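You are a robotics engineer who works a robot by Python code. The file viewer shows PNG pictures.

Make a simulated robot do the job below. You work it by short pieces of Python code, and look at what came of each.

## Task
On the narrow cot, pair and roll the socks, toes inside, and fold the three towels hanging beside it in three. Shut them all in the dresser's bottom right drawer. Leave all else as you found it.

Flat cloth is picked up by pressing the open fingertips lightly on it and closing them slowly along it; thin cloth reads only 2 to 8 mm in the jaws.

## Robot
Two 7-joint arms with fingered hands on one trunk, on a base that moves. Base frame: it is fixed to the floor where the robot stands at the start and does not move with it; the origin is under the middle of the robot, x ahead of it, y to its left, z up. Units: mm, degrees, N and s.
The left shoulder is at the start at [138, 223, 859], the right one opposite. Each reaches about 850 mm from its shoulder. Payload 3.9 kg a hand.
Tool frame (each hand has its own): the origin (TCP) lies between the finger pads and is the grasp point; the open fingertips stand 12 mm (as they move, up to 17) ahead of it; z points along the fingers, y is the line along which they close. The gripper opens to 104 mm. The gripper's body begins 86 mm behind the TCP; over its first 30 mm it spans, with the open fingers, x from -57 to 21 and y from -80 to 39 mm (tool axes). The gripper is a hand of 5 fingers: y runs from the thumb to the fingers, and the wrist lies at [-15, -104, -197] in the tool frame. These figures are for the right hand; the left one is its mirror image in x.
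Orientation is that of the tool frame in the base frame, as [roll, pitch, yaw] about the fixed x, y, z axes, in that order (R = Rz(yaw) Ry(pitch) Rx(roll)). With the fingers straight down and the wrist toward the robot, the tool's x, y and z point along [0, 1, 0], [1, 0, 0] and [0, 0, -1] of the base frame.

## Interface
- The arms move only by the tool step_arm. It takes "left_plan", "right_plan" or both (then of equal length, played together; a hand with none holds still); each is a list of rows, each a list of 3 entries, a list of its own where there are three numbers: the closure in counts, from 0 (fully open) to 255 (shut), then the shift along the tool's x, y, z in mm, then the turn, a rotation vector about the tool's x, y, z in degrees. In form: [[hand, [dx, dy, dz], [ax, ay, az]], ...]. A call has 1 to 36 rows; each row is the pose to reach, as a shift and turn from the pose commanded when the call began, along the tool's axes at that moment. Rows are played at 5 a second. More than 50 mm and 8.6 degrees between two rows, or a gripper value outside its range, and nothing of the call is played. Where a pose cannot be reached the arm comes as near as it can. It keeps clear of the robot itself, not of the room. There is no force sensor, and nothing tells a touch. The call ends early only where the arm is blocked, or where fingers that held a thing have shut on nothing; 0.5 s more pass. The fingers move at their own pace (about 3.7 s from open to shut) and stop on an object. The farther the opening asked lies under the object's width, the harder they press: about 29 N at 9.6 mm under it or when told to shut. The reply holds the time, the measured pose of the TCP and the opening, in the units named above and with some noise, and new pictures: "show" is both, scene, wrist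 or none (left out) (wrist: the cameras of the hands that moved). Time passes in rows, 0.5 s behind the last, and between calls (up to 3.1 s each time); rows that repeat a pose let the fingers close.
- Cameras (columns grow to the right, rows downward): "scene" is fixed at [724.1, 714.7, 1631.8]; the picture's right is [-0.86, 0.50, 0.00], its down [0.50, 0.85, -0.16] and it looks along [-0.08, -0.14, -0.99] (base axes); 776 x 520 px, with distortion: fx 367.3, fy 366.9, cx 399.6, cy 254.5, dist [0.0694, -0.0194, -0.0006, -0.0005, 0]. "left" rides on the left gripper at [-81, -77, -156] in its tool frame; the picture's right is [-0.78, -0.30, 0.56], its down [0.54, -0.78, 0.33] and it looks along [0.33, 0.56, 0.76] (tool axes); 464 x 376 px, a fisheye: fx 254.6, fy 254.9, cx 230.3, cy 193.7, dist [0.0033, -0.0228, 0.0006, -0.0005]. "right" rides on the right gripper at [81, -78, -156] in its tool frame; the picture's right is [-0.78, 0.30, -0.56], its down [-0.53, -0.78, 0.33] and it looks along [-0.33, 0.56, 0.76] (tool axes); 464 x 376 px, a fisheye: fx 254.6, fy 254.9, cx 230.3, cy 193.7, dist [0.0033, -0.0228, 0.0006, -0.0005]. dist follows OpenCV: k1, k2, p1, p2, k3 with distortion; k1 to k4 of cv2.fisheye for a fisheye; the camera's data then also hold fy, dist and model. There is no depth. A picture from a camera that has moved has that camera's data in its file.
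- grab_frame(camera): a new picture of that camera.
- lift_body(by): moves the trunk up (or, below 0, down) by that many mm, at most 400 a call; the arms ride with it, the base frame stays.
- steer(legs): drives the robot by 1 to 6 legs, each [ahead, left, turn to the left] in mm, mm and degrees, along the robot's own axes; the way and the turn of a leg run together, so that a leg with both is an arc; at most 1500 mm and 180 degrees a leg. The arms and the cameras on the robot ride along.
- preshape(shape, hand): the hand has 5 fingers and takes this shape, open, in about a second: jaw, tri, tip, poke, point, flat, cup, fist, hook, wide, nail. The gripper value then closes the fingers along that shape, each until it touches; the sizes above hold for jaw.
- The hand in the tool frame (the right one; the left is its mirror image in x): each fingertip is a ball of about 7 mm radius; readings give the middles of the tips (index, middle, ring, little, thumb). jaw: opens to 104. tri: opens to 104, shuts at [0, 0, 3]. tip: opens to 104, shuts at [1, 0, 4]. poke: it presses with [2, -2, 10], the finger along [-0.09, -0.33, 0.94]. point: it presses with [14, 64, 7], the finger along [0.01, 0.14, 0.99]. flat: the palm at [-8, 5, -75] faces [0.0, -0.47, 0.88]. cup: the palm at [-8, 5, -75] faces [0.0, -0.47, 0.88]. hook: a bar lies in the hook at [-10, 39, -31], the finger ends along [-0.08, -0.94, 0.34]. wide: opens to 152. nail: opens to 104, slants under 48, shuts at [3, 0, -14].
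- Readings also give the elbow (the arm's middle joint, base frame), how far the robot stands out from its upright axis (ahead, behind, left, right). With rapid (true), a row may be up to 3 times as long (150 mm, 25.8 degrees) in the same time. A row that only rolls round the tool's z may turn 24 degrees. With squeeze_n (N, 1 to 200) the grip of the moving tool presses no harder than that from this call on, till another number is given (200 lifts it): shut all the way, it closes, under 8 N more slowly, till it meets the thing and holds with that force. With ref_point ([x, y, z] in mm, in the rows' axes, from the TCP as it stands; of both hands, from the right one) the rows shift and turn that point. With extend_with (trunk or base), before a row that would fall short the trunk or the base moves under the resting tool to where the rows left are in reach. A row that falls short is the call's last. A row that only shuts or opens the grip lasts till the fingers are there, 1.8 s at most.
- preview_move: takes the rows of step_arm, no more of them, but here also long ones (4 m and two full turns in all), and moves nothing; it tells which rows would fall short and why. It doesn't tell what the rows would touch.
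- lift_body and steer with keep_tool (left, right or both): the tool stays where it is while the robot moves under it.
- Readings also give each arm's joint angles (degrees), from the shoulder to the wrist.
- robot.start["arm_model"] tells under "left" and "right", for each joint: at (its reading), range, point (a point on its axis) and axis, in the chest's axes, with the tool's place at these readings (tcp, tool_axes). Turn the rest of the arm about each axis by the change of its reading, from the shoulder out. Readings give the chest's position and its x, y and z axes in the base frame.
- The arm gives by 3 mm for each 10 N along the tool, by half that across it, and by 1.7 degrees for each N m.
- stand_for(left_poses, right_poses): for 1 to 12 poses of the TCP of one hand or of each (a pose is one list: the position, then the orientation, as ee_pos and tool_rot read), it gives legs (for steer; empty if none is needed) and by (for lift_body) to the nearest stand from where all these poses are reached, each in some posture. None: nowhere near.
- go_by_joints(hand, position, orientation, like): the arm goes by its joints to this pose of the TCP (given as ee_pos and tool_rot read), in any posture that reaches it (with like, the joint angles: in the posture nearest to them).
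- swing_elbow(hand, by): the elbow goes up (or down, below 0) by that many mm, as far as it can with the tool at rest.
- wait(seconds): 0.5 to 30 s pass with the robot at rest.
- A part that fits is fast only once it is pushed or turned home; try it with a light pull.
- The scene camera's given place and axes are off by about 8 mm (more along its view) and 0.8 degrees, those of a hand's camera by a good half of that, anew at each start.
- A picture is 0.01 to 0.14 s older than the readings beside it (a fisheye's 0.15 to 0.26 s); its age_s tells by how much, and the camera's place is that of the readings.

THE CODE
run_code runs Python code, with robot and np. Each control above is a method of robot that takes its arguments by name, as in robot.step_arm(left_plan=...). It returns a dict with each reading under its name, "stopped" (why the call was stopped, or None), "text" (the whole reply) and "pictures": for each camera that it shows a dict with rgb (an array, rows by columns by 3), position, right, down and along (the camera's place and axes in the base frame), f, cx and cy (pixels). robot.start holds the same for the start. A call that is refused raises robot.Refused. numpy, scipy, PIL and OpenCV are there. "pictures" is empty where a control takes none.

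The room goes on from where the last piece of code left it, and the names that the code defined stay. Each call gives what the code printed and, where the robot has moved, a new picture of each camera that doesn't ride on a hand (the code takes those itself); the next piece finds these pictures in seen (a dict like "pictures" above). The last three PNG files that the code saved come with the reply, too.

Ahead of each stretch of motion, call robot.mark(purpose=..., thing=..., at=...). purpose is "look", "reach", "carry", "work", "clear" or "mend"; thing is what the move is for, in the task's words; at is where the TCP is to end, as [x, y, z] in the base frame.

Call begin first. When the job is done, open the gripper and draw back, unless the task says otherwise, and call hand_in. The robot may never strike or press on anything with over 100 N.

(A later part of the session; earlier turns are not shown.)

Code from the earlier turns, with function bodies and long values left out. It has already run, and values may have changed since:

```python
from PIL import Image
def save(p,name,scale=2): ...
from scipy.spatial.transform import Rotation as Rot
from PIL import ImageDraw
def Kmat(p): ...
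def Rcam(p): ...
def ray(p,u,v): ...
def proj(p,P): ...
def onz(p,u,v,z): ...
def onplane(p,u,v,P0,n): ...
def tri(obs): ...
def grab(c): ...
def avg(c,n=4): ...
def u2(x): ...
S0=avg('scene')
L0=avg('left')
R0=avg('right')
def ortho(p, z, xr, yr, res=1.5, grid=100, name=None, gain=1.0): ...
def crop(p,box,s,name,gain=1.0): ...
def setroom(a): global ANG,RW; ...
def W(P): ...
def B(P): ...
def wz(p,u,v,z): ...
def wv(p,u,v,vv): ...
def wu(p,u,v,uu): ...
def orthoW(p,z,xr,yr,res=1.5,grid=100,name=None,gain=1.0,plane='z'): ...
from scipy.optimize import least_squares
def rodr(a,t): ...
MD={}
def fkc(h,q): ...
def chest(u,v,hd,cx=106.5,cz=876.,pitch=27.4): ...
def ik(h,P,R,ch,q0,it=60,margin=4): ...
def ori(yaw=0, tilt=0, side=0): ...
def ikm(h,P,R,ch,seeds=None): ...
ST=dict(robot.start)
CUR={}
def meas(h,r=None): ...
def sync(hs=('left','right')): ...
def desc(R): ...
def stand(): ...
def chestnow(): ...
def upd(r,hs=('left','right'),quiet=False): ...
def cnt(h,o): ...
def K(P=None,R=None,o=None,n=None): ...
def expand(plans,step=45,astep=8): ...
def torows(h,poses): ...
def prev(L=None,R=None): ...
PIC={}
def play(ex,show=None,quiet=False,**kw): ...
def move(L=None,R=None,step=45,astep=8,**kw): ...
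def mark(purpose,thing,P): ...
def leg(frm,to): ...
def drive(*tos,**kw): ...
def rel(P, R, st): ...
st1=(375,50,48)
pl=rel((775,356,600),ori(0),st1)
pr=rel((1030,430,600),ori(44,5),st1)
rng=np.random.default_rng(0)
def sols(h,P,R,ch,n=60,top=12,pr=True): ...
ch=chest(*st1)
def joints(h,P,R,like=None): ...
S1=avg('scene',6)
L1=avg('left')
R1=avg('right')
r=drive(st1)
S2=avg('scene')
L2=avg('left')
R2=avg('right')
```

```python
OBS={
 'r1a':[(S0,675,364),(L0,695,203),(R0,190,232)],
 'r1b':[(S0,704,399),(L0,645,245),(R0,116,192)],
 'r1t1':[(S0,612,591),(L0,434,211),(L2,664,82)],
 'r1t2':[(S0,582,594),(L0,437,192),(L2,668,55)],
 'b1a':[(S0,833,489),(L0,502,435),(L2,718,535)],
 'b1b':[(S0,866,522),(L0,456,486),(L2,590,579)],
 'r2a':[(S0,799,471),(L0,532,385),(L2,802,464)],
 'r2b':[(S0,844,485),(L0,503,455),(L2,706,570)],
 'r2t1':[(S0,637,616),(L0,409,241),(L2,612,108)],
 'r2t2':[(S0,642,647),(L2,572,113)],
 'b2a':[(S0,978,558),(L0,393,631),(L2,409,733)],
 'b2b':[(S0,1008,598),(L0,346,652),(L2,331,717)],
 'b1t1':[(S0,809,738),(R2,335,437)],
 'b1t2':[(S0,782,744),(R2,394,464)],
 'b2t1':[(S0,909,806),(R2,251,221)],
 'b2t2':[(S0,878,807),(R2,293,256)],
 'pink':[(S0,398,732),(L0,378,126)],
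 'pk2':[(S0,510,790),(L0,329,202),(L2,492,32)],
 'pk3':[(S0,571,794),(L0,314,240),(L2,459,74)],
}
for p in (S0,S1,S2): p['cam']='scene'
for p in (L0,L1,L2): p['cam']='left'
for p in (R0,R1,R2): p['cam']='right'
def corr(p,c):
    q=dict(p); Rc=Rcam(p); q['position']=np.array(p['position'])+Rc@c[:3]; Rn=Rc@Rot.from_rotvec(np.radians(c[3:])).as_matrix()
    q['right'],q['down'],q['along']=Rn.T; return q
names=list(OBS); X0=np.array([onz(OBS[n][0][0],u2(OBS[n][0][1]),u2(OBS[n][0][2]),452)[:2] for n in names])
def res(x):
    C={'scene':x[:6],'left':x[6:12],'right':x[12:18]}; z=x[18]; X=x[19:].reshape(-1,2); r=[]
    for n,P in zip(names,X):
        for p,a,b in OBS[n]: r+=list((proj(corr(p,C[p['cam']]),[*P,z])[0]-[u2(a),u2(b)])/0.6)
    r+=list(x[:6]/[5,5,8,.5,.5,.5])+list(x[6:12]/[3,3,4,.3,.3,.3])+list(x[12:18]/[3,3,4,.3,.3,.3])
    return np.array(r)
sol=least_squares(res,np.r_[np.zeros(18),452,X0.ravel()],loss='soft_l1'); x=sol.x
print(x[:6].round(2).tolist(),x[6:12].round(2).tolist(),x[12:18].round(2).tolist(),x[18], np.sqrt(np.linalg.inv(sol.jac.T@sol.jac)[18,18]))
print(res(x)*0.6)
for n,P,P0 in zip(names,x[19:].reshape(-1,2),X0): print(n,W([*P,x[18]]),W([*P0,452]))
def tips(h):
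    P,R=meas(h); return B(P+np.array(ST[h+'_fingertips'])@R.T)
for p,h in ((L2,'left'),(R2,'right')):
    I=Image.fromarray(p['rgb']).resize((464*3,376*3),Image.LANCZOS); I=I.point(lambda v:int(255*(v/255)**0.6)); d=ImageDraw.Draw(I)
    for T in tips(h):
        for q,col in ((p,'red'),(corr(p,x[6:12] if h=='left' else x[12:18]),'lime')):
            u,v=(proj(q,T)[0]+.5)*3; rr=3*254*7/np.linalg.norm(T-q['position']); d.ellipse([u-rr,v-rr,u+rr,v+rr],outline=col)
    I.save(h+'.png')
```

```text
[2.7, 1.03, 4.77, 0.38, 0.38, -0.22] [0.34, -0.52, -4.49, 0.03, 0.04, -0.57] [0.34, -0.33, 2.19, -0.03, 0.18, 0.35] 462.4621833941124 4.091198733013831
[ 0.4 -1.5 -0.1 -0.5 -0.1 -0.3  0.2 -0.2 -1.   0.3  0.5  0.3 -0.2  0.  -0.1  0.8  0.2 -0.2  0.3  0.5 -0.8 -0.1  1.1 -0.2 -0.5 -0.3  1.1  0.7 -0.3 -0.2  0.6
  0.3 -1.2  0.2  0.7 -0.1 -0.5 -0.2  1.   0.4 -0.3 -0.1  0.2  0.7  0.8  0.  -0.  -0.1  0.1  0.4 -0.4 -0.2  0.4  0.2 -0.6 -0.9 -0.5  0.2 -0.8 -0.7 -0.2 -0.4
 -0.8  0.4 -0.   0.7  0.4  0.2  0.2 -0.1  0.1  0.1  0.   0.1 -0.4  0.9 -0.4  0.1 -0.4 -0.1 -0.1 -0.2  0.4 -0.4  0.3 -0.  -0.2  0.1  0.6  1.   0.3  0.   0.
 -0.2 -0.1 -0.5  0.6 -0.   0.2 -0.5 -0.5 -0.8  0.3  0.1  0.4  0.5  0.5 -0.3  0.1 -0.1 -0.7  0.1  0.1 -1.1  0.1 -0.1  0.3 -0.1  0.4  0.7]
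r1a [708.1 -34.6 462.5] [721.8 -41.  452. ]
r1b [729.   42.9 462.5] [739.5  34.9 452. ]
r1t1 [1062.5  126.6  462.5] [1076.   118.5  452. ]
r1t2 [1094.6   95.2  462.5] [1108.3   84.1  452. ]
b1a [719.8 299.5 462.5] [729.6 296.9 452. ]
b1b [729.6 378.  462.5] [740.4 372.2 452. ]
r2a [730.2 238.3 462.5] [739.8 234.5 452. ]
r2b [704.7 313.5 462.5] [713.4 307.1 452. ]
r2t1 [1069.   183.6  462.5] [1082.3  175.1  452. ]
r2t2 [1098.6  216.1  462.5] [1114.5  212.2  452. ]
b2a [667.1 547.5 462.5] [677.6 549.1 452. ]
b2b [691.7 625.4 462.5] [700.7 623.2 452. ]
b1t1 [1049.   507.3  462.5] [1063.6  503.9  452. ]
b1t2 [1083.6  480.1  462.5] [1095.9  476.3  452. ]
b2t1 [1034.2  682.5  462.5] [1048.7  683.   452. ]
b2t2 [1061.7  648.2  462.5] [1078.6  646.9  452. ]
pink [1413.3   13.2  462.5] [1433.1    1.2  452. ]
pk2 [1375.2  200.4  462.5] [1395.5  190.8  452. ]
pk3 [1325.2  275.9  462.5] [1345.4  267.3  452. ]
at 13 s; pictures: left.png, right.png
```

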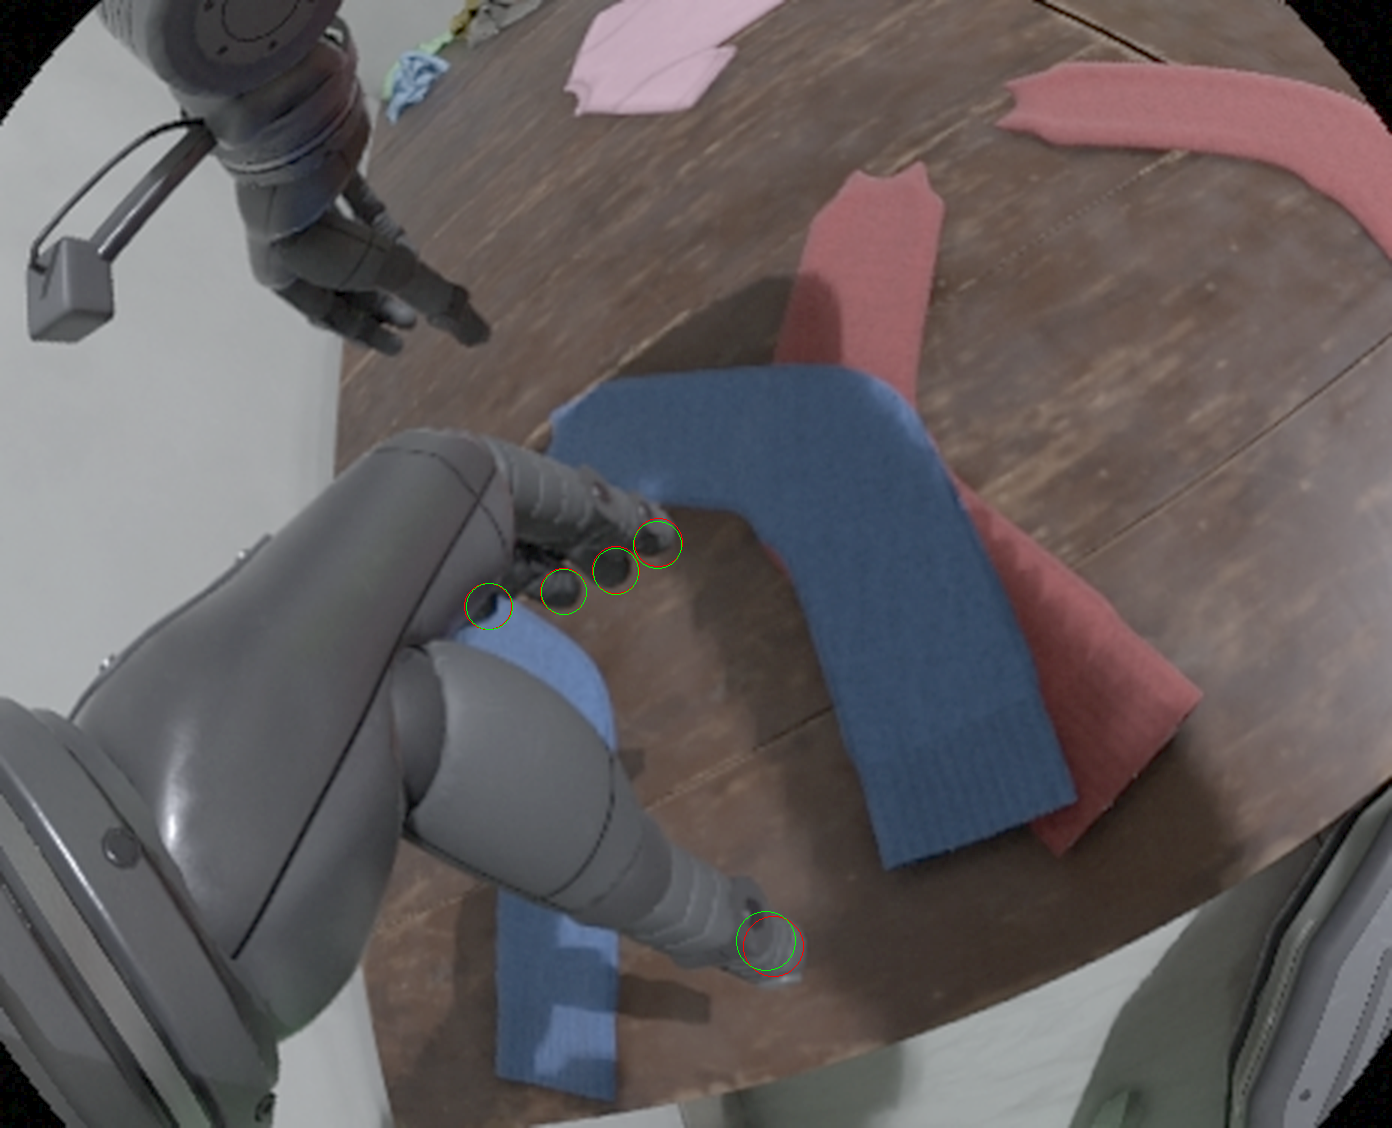

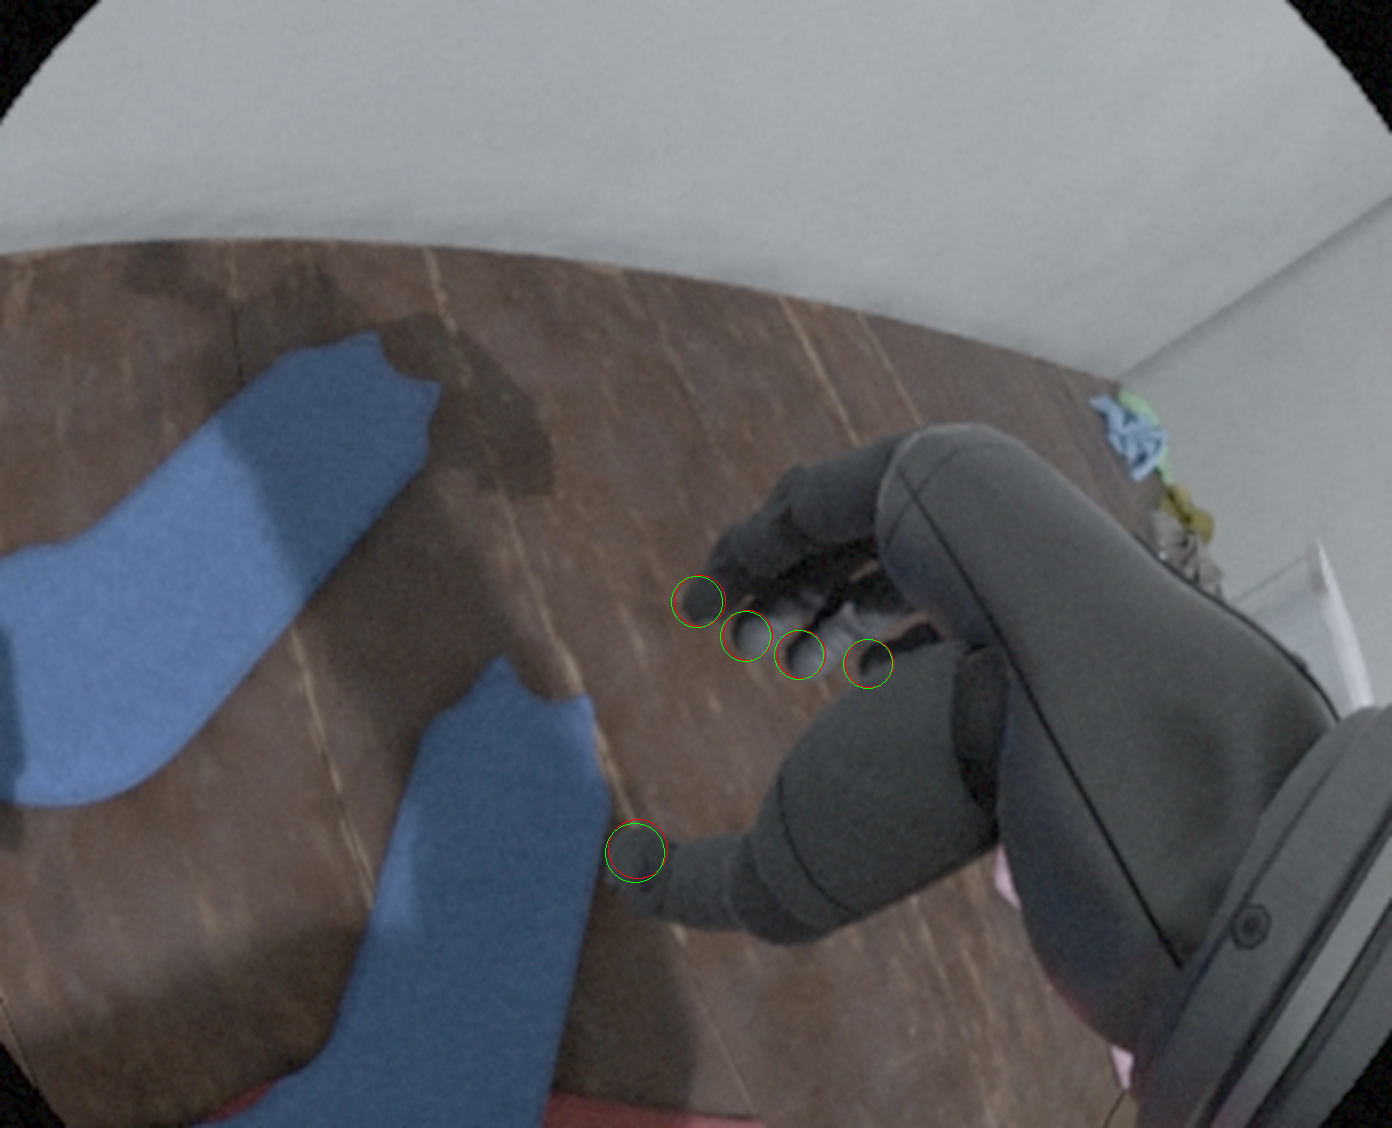

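```python
CAL={'scene':x[:6].copy(),'left':np.zeros(6),'right':np.zeros(6)}
PT={n:W([*P,460])[:2] for n,P in zip(names,x[19:].reshape(-1,2))}
def rigid(A,Bp):
    A=np.array(A);Bp=np.array(Bp); a=A-A.mean(0); b=Bp-Bp.mean(0)
    th=np.arctan2((a[:,0]*b[:,1]-a[:,1]*b[:,0]).sum(),(a*b).sum()); M=np.array([[np.cos(th),-np.sin(th)],[np.sin(th),np.cos(th)]])
    return np.degrees(th),(lambda p:M@(np.array(p[:2])-A.mean(0))+Bp.mean(0))
th,T=rigid([PT[k] for k in('b1a','b1b','b1t1','b1t2')],[PT[k] for k in('b2a','b2b','b2t1','b2t2')])
gL=np.array([766,361.]);gR=np.array([1016,442.])
print(th,T(gL),T(gR))
mark('reach','blue sock',(*gL,470))
r=move(L=[K((*gL,525),ori(-5),52)],R=[K((*gR,525),ori(48),52)],step=25)
L3=avg('left');R3=avg('right');L3['cam']='left';R3['cam']='right'
save(L3,'left.png');save(R3,'right.png')
print(ST['left_fingertips'],ST['right_fingertips'])
_=prev(L=[K((*T(gL),470),ori(-5+th))],R=[K((*T(gR),470),ori(48+th))])
```

```text
-12.283521953523042 [725.4 599.5] [986.9 625.4]
t=13.8 stand=[374.   53.   49.1] chestz=876.0
 left: P=[765.7 360.6 525.1] err=[-0.3 -0.4  0.1] yaw-5 z[0.0, 0.0, -1.0] open=56.3 elbow=[406. 530. 651.] q=[76, 14, -72, 109, 35, -74, 28]
 right: P=[1016.1  441.4  525.1] err=[ 0.1 -0.6  0.1] yaw48 z[0.0, 0.0, -1.0] open=51.5 elbow=[954.  65. 824.] q=[110, 44, -104, 87, -129, 49, -116]
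[[-5.5, 35.5, 3.7], [10.5, 35.2, 4.2], [26.8, 35.4, 0.1], [43.0, 37.8, -12.6], [0.2, -33.9, 2.7]] [[5.4, 33.6, 5.4], [-11.3, 33.5, 4.3], [-26.9, 34.2, -0.7], [-43.4, 36.6, -12.3], [0.6, -32.8, 3.2]]
right hand would fall short: row 1 (row 1: the arm is stretched; short by 4.0 mm and 0.0 degrees; no clear posture reaches the last pose from here; it does with the base 100.0 mm ahead and 0.0 to the left; it does with the tool turned by [29.0, 7.0, 0.0] degrees about the base axes; with extend_with the robot looks for a place from which the rows are in reach)
left fingertips at the last pose, as now bent (base frame): [[483.0, 825.0, 466.0], [481.0, 842.0, 466.0], [481.0, 858.0, 470.0], [481.0, 874.0, 482.0], [413.0, 825.0, 467.0]]
right fingertips at the last pose, as now bent (base frame): [[691.0, 982.0, 467.0], [706.0, 973.0, 467.0], [720.0, 965.0, 471.0], [734.0, 958.0, 483.0], [661.0, 923.0, 468.0]]
at 14 s; pictures: scene, left.png, right.png
```

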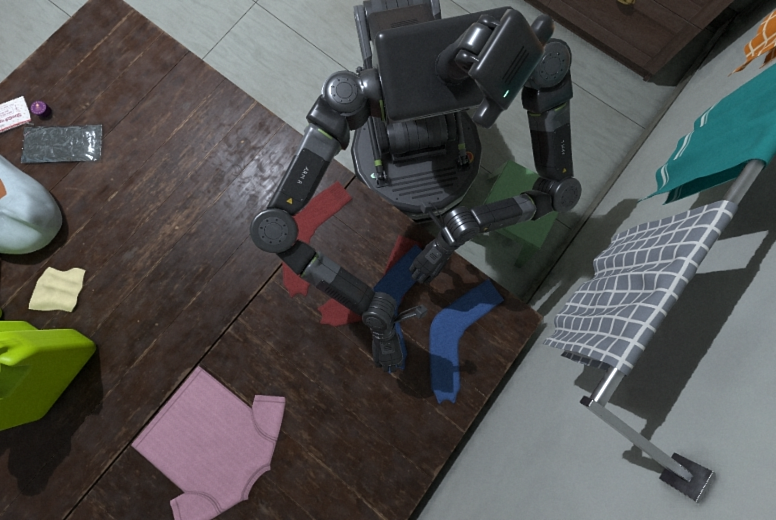

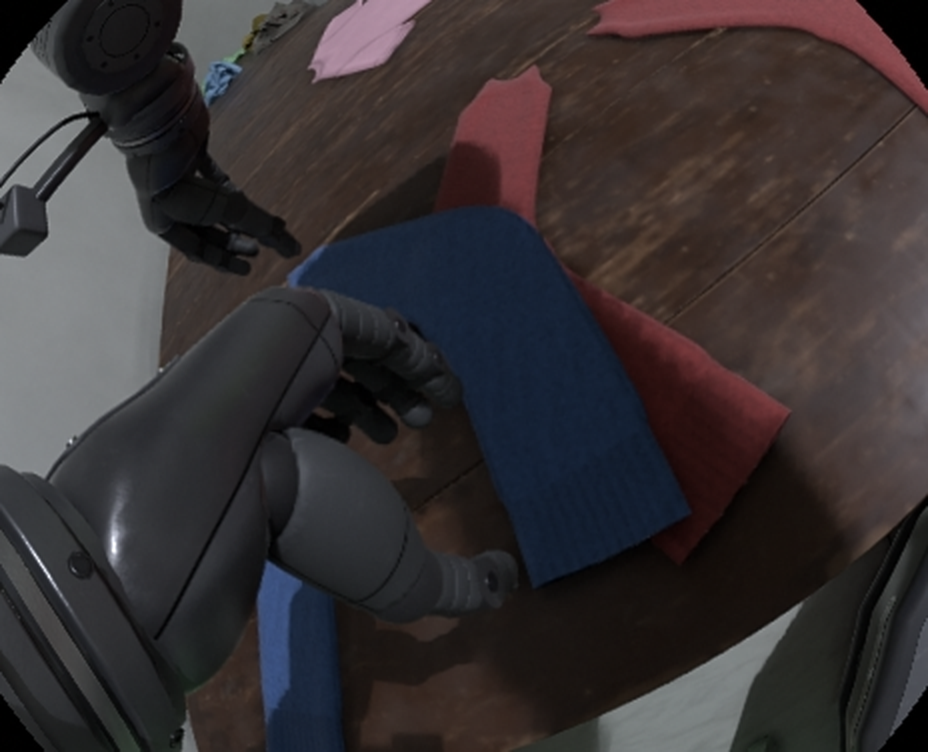

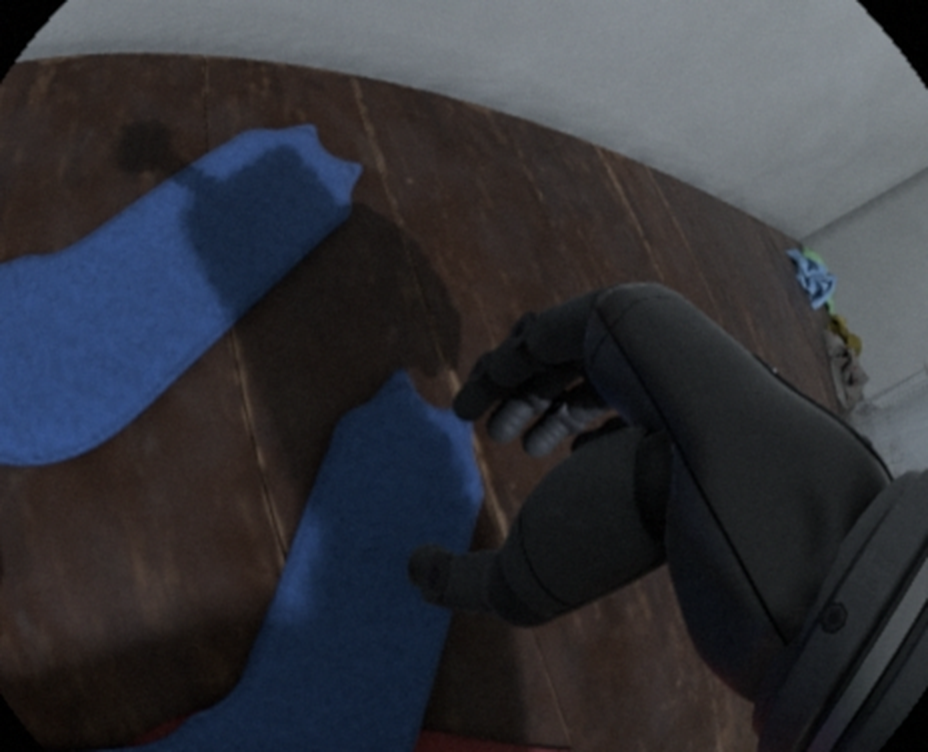

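```python
for n,o in {'b1a':(L3,691,513),'b1b':(L3,533,588),'r2a':(L3,791,412),'r2b':(L3,681,565),'r2t1':(L3,537,65),'r2t2':(L3,492,78),'r1t1':(L3,587,33),'r1t2':(L3,592,8),'b1t1':(R3,402,369),'b2t1':(R3,314,124),'b2t2':(R3,362,165)}.items(): OBS[n].append(o)
print([ (n,W(tri([(p,u2(a),u2(b)) for p,a,b in OBS[n] if p is L2 or p is L3 or p is R2 or p is R3])[0])) for n in ('b1a','b1b','r2a','r2b','r2t1','b1t1','b2t1','b2t2')])
TIPOBS=[(L2,np.array([0.4,-58.7,0.9]),(775/3-.33,948/3-.33),'left')]
sol=least_squares(res,x,loss='soft_l1'); x=sol.x
print(x[:6].round(2).tolist(),x[6:12].round(2).tolist(),x[12:18].round(2).tolist(),x[18], np.sqrt(np.linalg.inv(sol.jac.T@sol.jac)[18,18]))
print(np.abs(res(x)*0.6).max())
for n,P in zip(names,x[19:].reshape(-1,2)): print(n,W([*P,x[18]]))
```

```text
[('b1a', array([718.9, 301.2, 475. ])), ('b1b', array([732.2, 382.9, 457.7])), ('r2a', array([729.6, 242.1, 463.8])), ('r2b', array([706.9, 318.8, 444.7])), ('r2t1', array([1068.4,  182.9,  458.1])), ('b1t1', array([1045.8,  506.5,  464.5])), ('b2t1', array([1029.4,  678.9,  465.6])), ('b2t2', array([1055.8,  644.3,  467. ]))]
[2.89, 1.2, 7.93, 0.45, 0.46, -0.12] [-0.95, 0.98, -4.47, 0.03, 0.17, -0.54] [-0.52, -0.12, 0.99, -0.03, 0.13, 0.25] 463.4972467116884 3.644413375771797
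1.5972789813562829
r1a [706.3 -32.8 463.5]
r1b [727.   44.5 463.5]
r1t1 [1059.3  127.6  463.5]
r1t2 [1091.5   96.2  463.5]
b1a [718.9 300.3 463.5]
b1b [728.5 379.6 463.5]
r2a [728.3 239.5 463.5]
r2b [702.8 314.8 463.5]
r2t1 [1065.1  183.1  463.5]
r2t2 [1095.4  215.9  463.5]
b2a [666.1 547.7 463.5]
b2b [690.7 625.2 463.5]
b1t1 [1046.7  506.9  463.5]
b1t2 [1081.4  479.9  463.5]
b2t1 [1031.9  681.3  463.5]
b2t2 [1059.6  647.2  463.5]
pink [1408.3   14.1  463.5]
pk2 [1370.6  200.9  463.5]
pk3 [1320.9  276.2  463.5]
at 14 s; pictures: none, as the robot has not moved
```

```python
CAL={'scene':x[:6].copy(),'left':x[6:12]*0.5,'right':x[12:18]*0.5}
def G(c,n=2):
    p=avg(c,n); p['cam']=c; q=corr(p,CAL[c]); q['raw']=p; return q
def both(gain=1.4,s=2,name='hands.png',hs=('left','right')):
    ims=[]
    for h in hs:
        PIC[h]=G(h); a=(255*(PIC[h]['rgb']/255.)**(1/gain)).astype(np.uint8)
        ims.append(np.array(Image.fromarray(a).resize((464*s,376*s),Image.LANCZOS)))
    Image.fromarray(np.hstack(ims)).save(name)
gR=np.array([1014,442.])
r=move(L=[K((*gL,485)),K((*gL,470),n=3)],R=[K((*gR,485)),K((*gR,470),n=3)],step=20)
print(ST['left_fingertips'],ST['right_fingertips'])
both()
```

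```text
t=16.0 stand=[374.   53.   49.1] chestz=875.6
 left: P=[766.2 360.8 469.9] err=[ 0.2 -0.2 -0.1] yaw-5 z[0.0, 0.0, -1.0] open=51.0 elbow=[393. 520. 633.] q=[72, 15, -76, 104, 31, -66, 27]
 right: P=[1013.8  441.5  469.9] err=[-0.2 -0.5 -0.1] yaw48 z[0.0, 0.0, -1.0] open=51.5 elbow=[948.  75. 795.] q=[104, 41, -104, 82, -135, 45, -112]
[[-7.1, 33.0, 4.8], [11.3, 33.1, 3.8], [27.4, 33.9, -0.3], [43.3, 35.2, -12.6], [0.2, -33.9, 2.7]] [[5.4, 33.6, 5.4], [-11.3, 33.5, 4.3], [-26.9, 34.2, -0.7], [-43.4, 36.6, -12.3], [0.6, -32.8, 3.2]]
at 16 s; pictures: scene, hands.png
```

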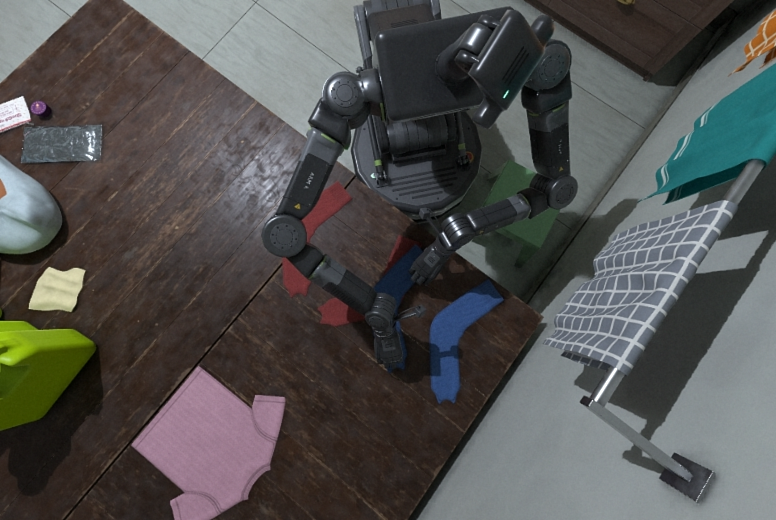

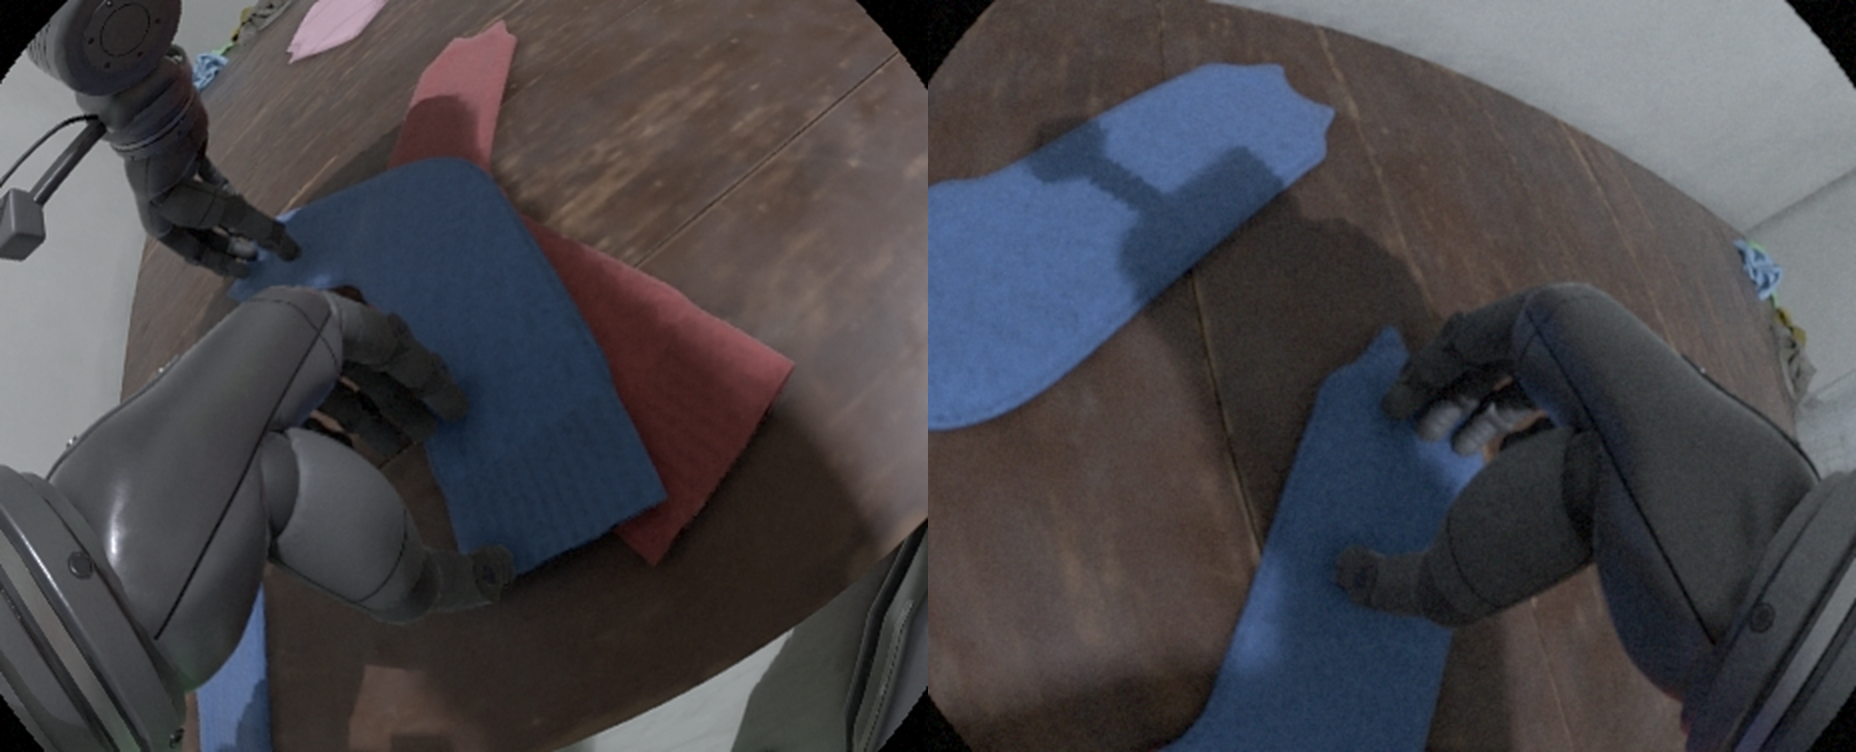

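```python
L4,R4=PIC['left'],PIC['right']
r=move(L=[K((*gL,465),n=2)],R=[K((*gR,465),n=2)])
print(ST['left_fingertips'],ST['right_fingertips'])
both()
```

```text
t=16.8 stand=[374.   53.   49.1] chestz=875.6
 left: P=[766.3 361.3 464.8] err=[ 0.3  0.3 -0.2] yaw-5 z[0.0, 0.0, -1.0] open=51.0 elbow=[392. 520. 632.] q=[72, 15, -76, 103, 30, -65, 27]
 right: P=[1013.8  442.5  466.2] err=[-0.2  0.5  1.2] yaw48 z[0.0, 0.0, -1.0] open=51.5 elbow=[946.  77. 793.] q=[104, 40, -104, 81, -135, 44, -112]
[[-7.1, 33.0, 4.8], [11.3, 33.1, 3.8], [27.4, 33.9, -0.3], [43.3, 35.2, -12.6], [0.2, -33.9, 2.7]] [[5.4, 33.6, 5.4], [-11.3, 33.5, 4.3], [-26.9, 34.2, -0.7], [-43.4, 36.6, -12.3], [0.6, -32.8, 3.2]]
at 17 s; pictures: scene, hands.png
```

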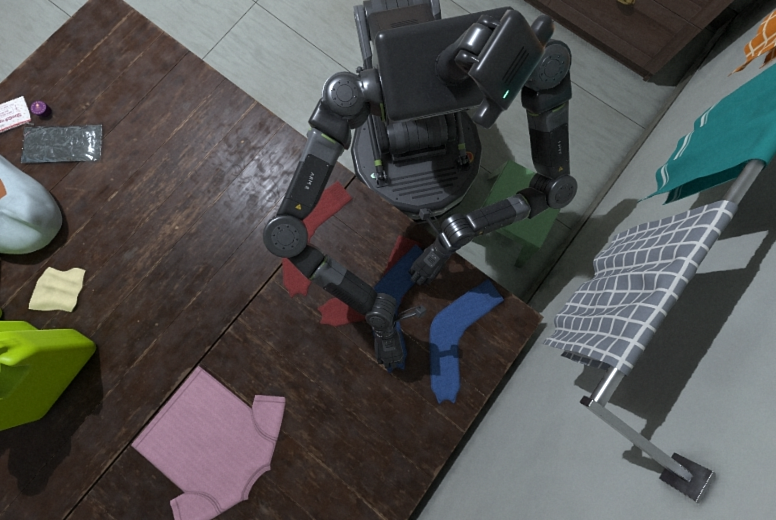

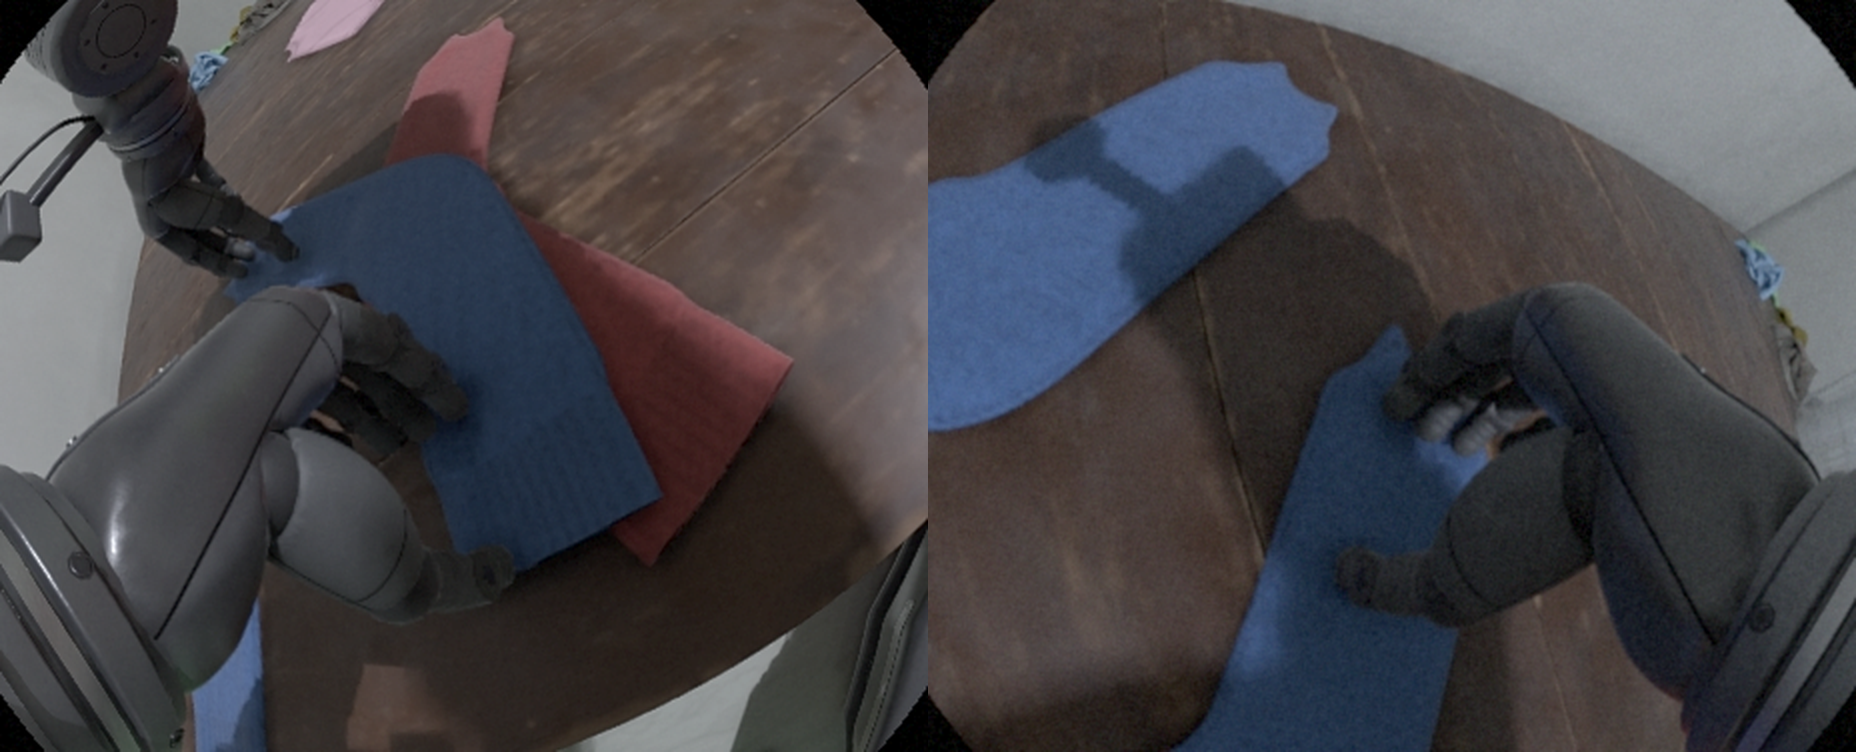

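```python
r=move(L=[K((*gL,462),n=1)],R=[K((*gR,463),n=1)])
r=move(L=[K(o=0,n=10),K(n=2)],R=[K(o=0,n=10),K(n=2)],squeeze_n=15)
print(ST['left_fingertips'],ST['right_fingertips'])
both()
```

```text
t=17.3 stand=[374.   53.1  49.1] chestz=875.8
 left: P=[766.5 360.7 463.7] err=[ 0.5 -0.3  1.7] yaw-5 z[0.01, 0.0, -1.0] open=51.0 elbow=[392. 519. 631.] q=[72, 15, -76, 103, 30, -65, 27]
 right: P=[1013.1  442.7  464.2] err=[-0.9  0.7  1.2] yaw48 z[0.0, 0.0, -1.0] open=51.6 elbow=[947.  78. 791.] q=[104, 40, -104, 81, -136, 44, -112]
t=21.1 stand=[374.   53.1  49.1] chestz=875.7
 left: P=[766.4 361.2 463.6] err=[0.4 0.2 1.6] yaw-5 z[0.01, 0.0, -1.0] open=7.6 elbow=[392. 519. 631.] q=[72, 15, -76, 103, 30, -65, 27]
 right: P=[1013.2  442.8  464.6] err=[-0.8  0.8  1.6] yaw48 z[0.0, 0.0, -1.0] open=0.0 elbow=[947.  78. 792.] q=[104, 40, -104, 81, -135, 44, -112]
[[-6.1, 11.0, 4.1], [11.3, 11.1, 4.8], [27.5, 6.0, -0.3], [42.4, 8.2, -12.6], [-0.6, -4.1, 0.4]] [[5.7, 4.2, 4.5], [-10.5, 3.6, 5.0], [-27.1, -0.4, 1.2], [-41.6, 2.1, -11.5], [-1.8, -5.9, 3.9]]
at 22 s; pictures: scene, hands.png
```

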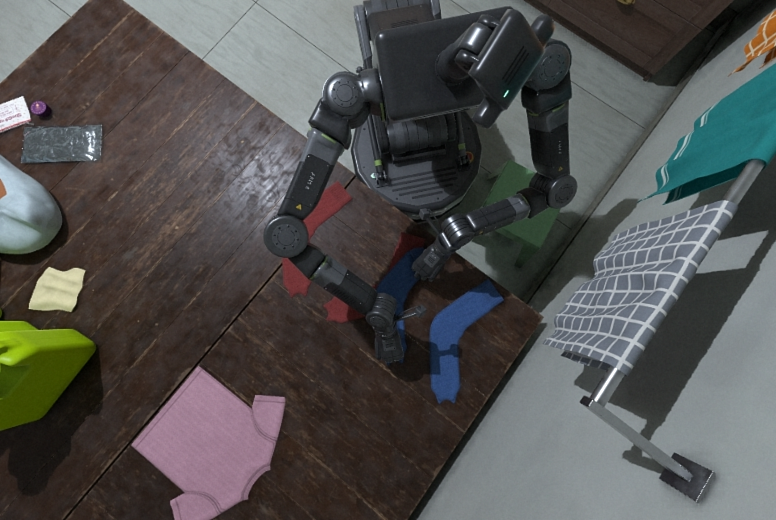

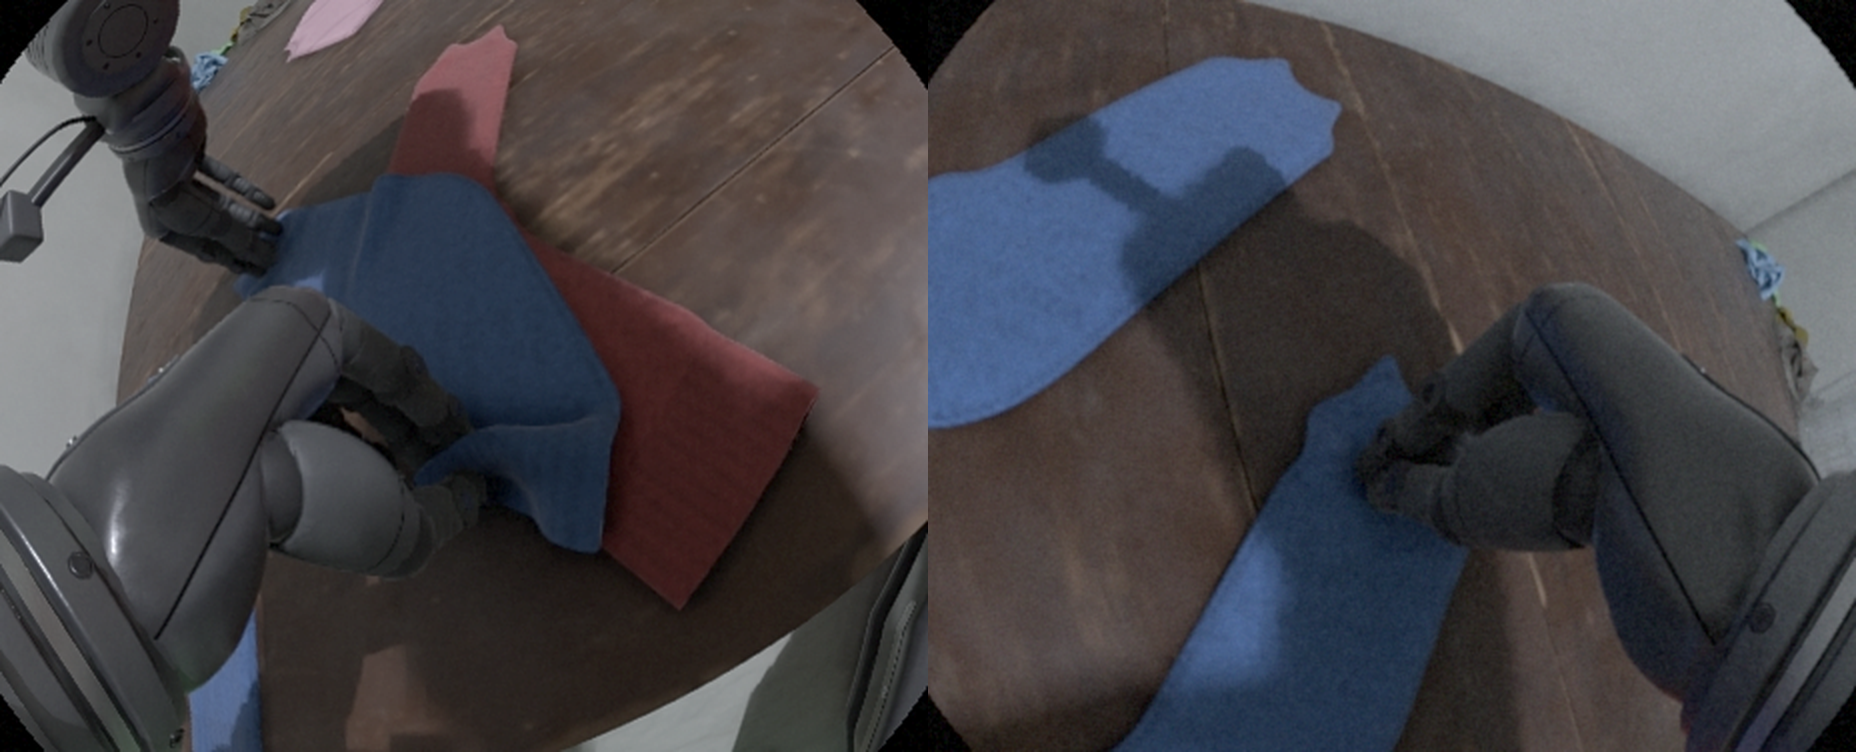

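```python
def view(ps,z,ur,vr,res=0.5,grid=25,name='o.png',gain=1.5,pts=()):
    ims=[]
    for p in ps:
        I=orthoW(p,z,ur,vr,res,grid,None,gain); d=ImageDraw.Draw(I)
        for q in pts:
            a=(vr[1]-q[1])/res;b=(ur[1]-q[0])/res; d.ellipse([a-4,b-4,a+4,b+4],outline='white')
        ims.append(np.array(I))
    Image.fromarray(np.hstack(ims)).save(name)
view([PIC['right'],R4],456,(880,1120),(330,720),0.5,50,pts=[gR])
print(wz(PIC['right'],u2(1393-928),u2(355),456),wz(R4,u2(1393-928),u2(325),456))
```

```text
[1041.8  493.9  456. ] [1053.3  509.4  456. ]
at 22 s; pictures: o.png
```

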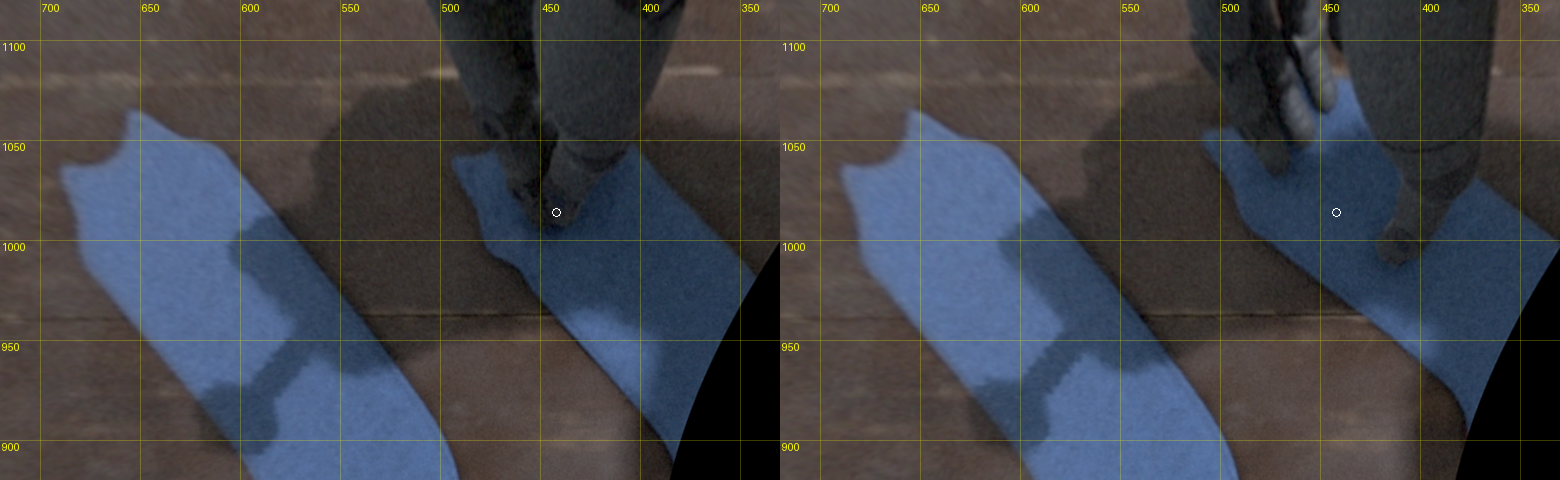

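```python
gR=np.array([1003,428.])
mark('mend','blue sock',(*gR,461))
r=move(R=[K((1012,440,476),o=0),K((*gR,477),ori(45,2.5),52,n=7),K(n=2),K((*gR,461),n=3)])
r=move(R=[K(o=0,n=10),K(n=2)],squeeze_n=15)
print(ST['right_fingertips'])
both()
```

```text
t=24.8 stand=[374.   53.   49.1] chestz=876.0
 right: P=[1002.2  428.6  464.4] err=[-0.8  0.6  3.4] yaw45 z[0.03, 0.03, -1.0] open=51.0 elbow=[948.  63. 790.] q=[103, 43, -104, 87, -144, 48, -103]
t=28.9 stand=[374.   53.1  49.1] chestz=875.8
 right: P=[1002.5  428.2  462.9] err=[-0.5  0.2  1.9] yaw45 z[0.03, 0.03, -1.0] open=9.7 elbow=[948.  63. 789.] q=[102, 43, -104, 87, -144, 48, -102]
[[6.6, 13.6, 3.6], [-11.2, 11.3, 3.1], [-27.8, 8.9, 1.5], [-42.1, 10.1, -12.1], [1.6, -2.6, -1.5]]
at 29 s; pictures: scene, hands.png
```

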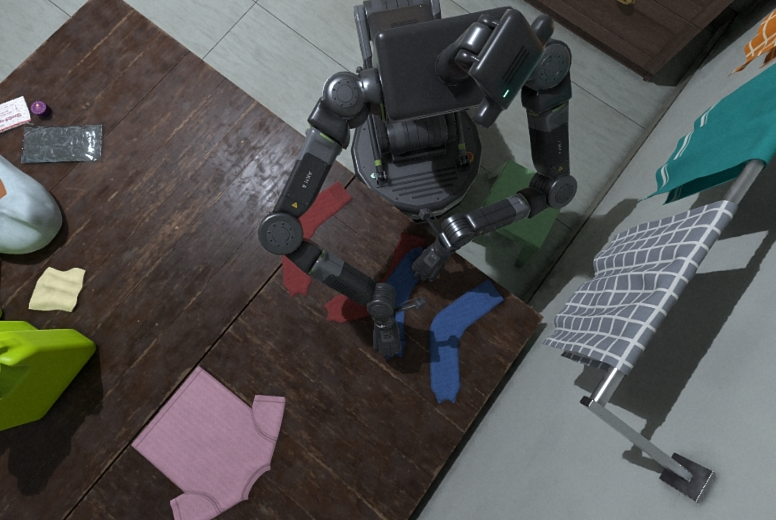

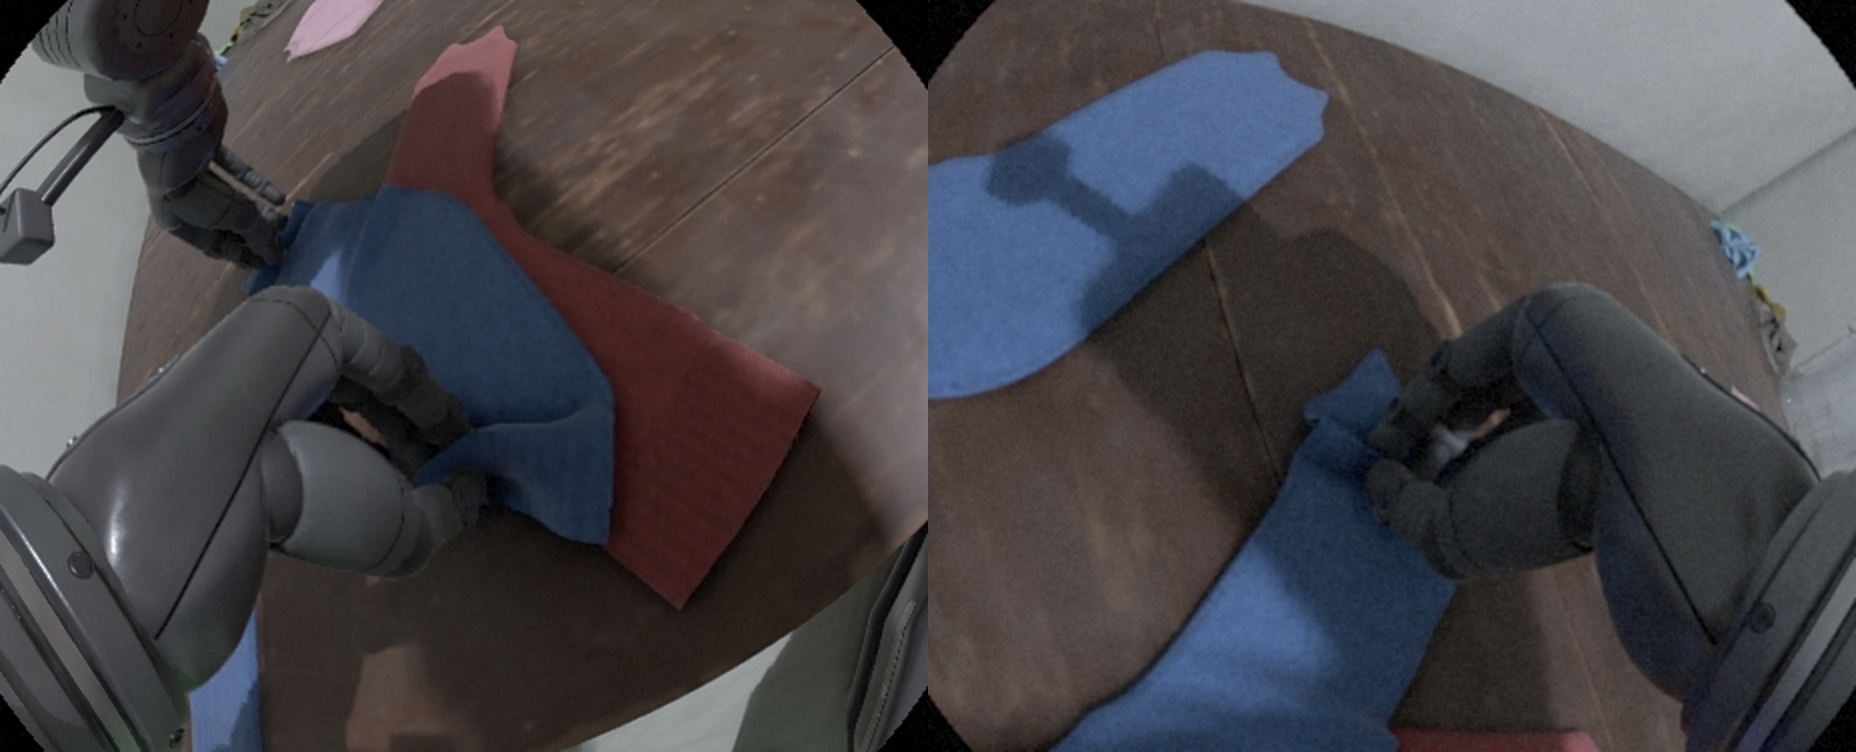

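```python
def dirv(a): return np.array([np.cos(np.radians(a)),np.sin(np.radians(a))])
tL=T(np.array([766,361.])+25*dirv(-5)); tR=T(np.array([1014,442.])-25*dirv(48))
print(tL,tR,np.linalg.norm(tL-tR))
mark('carry','blue sock',(*tL,470))
r=move(L=[K((775,365,520),n=3),K((775,420,590),ori(-10)),K((*tL,590),ori(-17))],R=[K((996,425,520),n=3),K((990,470,590),ori(42,4)),K((*tR,590),ori(36,8))],step=30)
both()
```

```text
[749.3 592.1] [964.7 611.3] 216.24171479780952
t=32.7 stand=[374.   53.   49.1] chestz=875.8
 left: P=[748.7 592.3 589.7] err=[-0.5  0.2 -0.3] yaw-17 z[0.0, -0.0, -1.0] open=7.2 elbow=[356. 597. 725.] q=[88, 29, -57, 85, 75, -69, -21]
 right: P=[964.  611.9 590.5] err=[-0.6  0.6  0.5] yaw36 z[0.11, 0.08, -0.99] open=5.9 elbow=[882. 223. 831.] q=[113, 13, -99, 61, -134, 63, -103]
at 34 s; pictures: scene, hands.png
```

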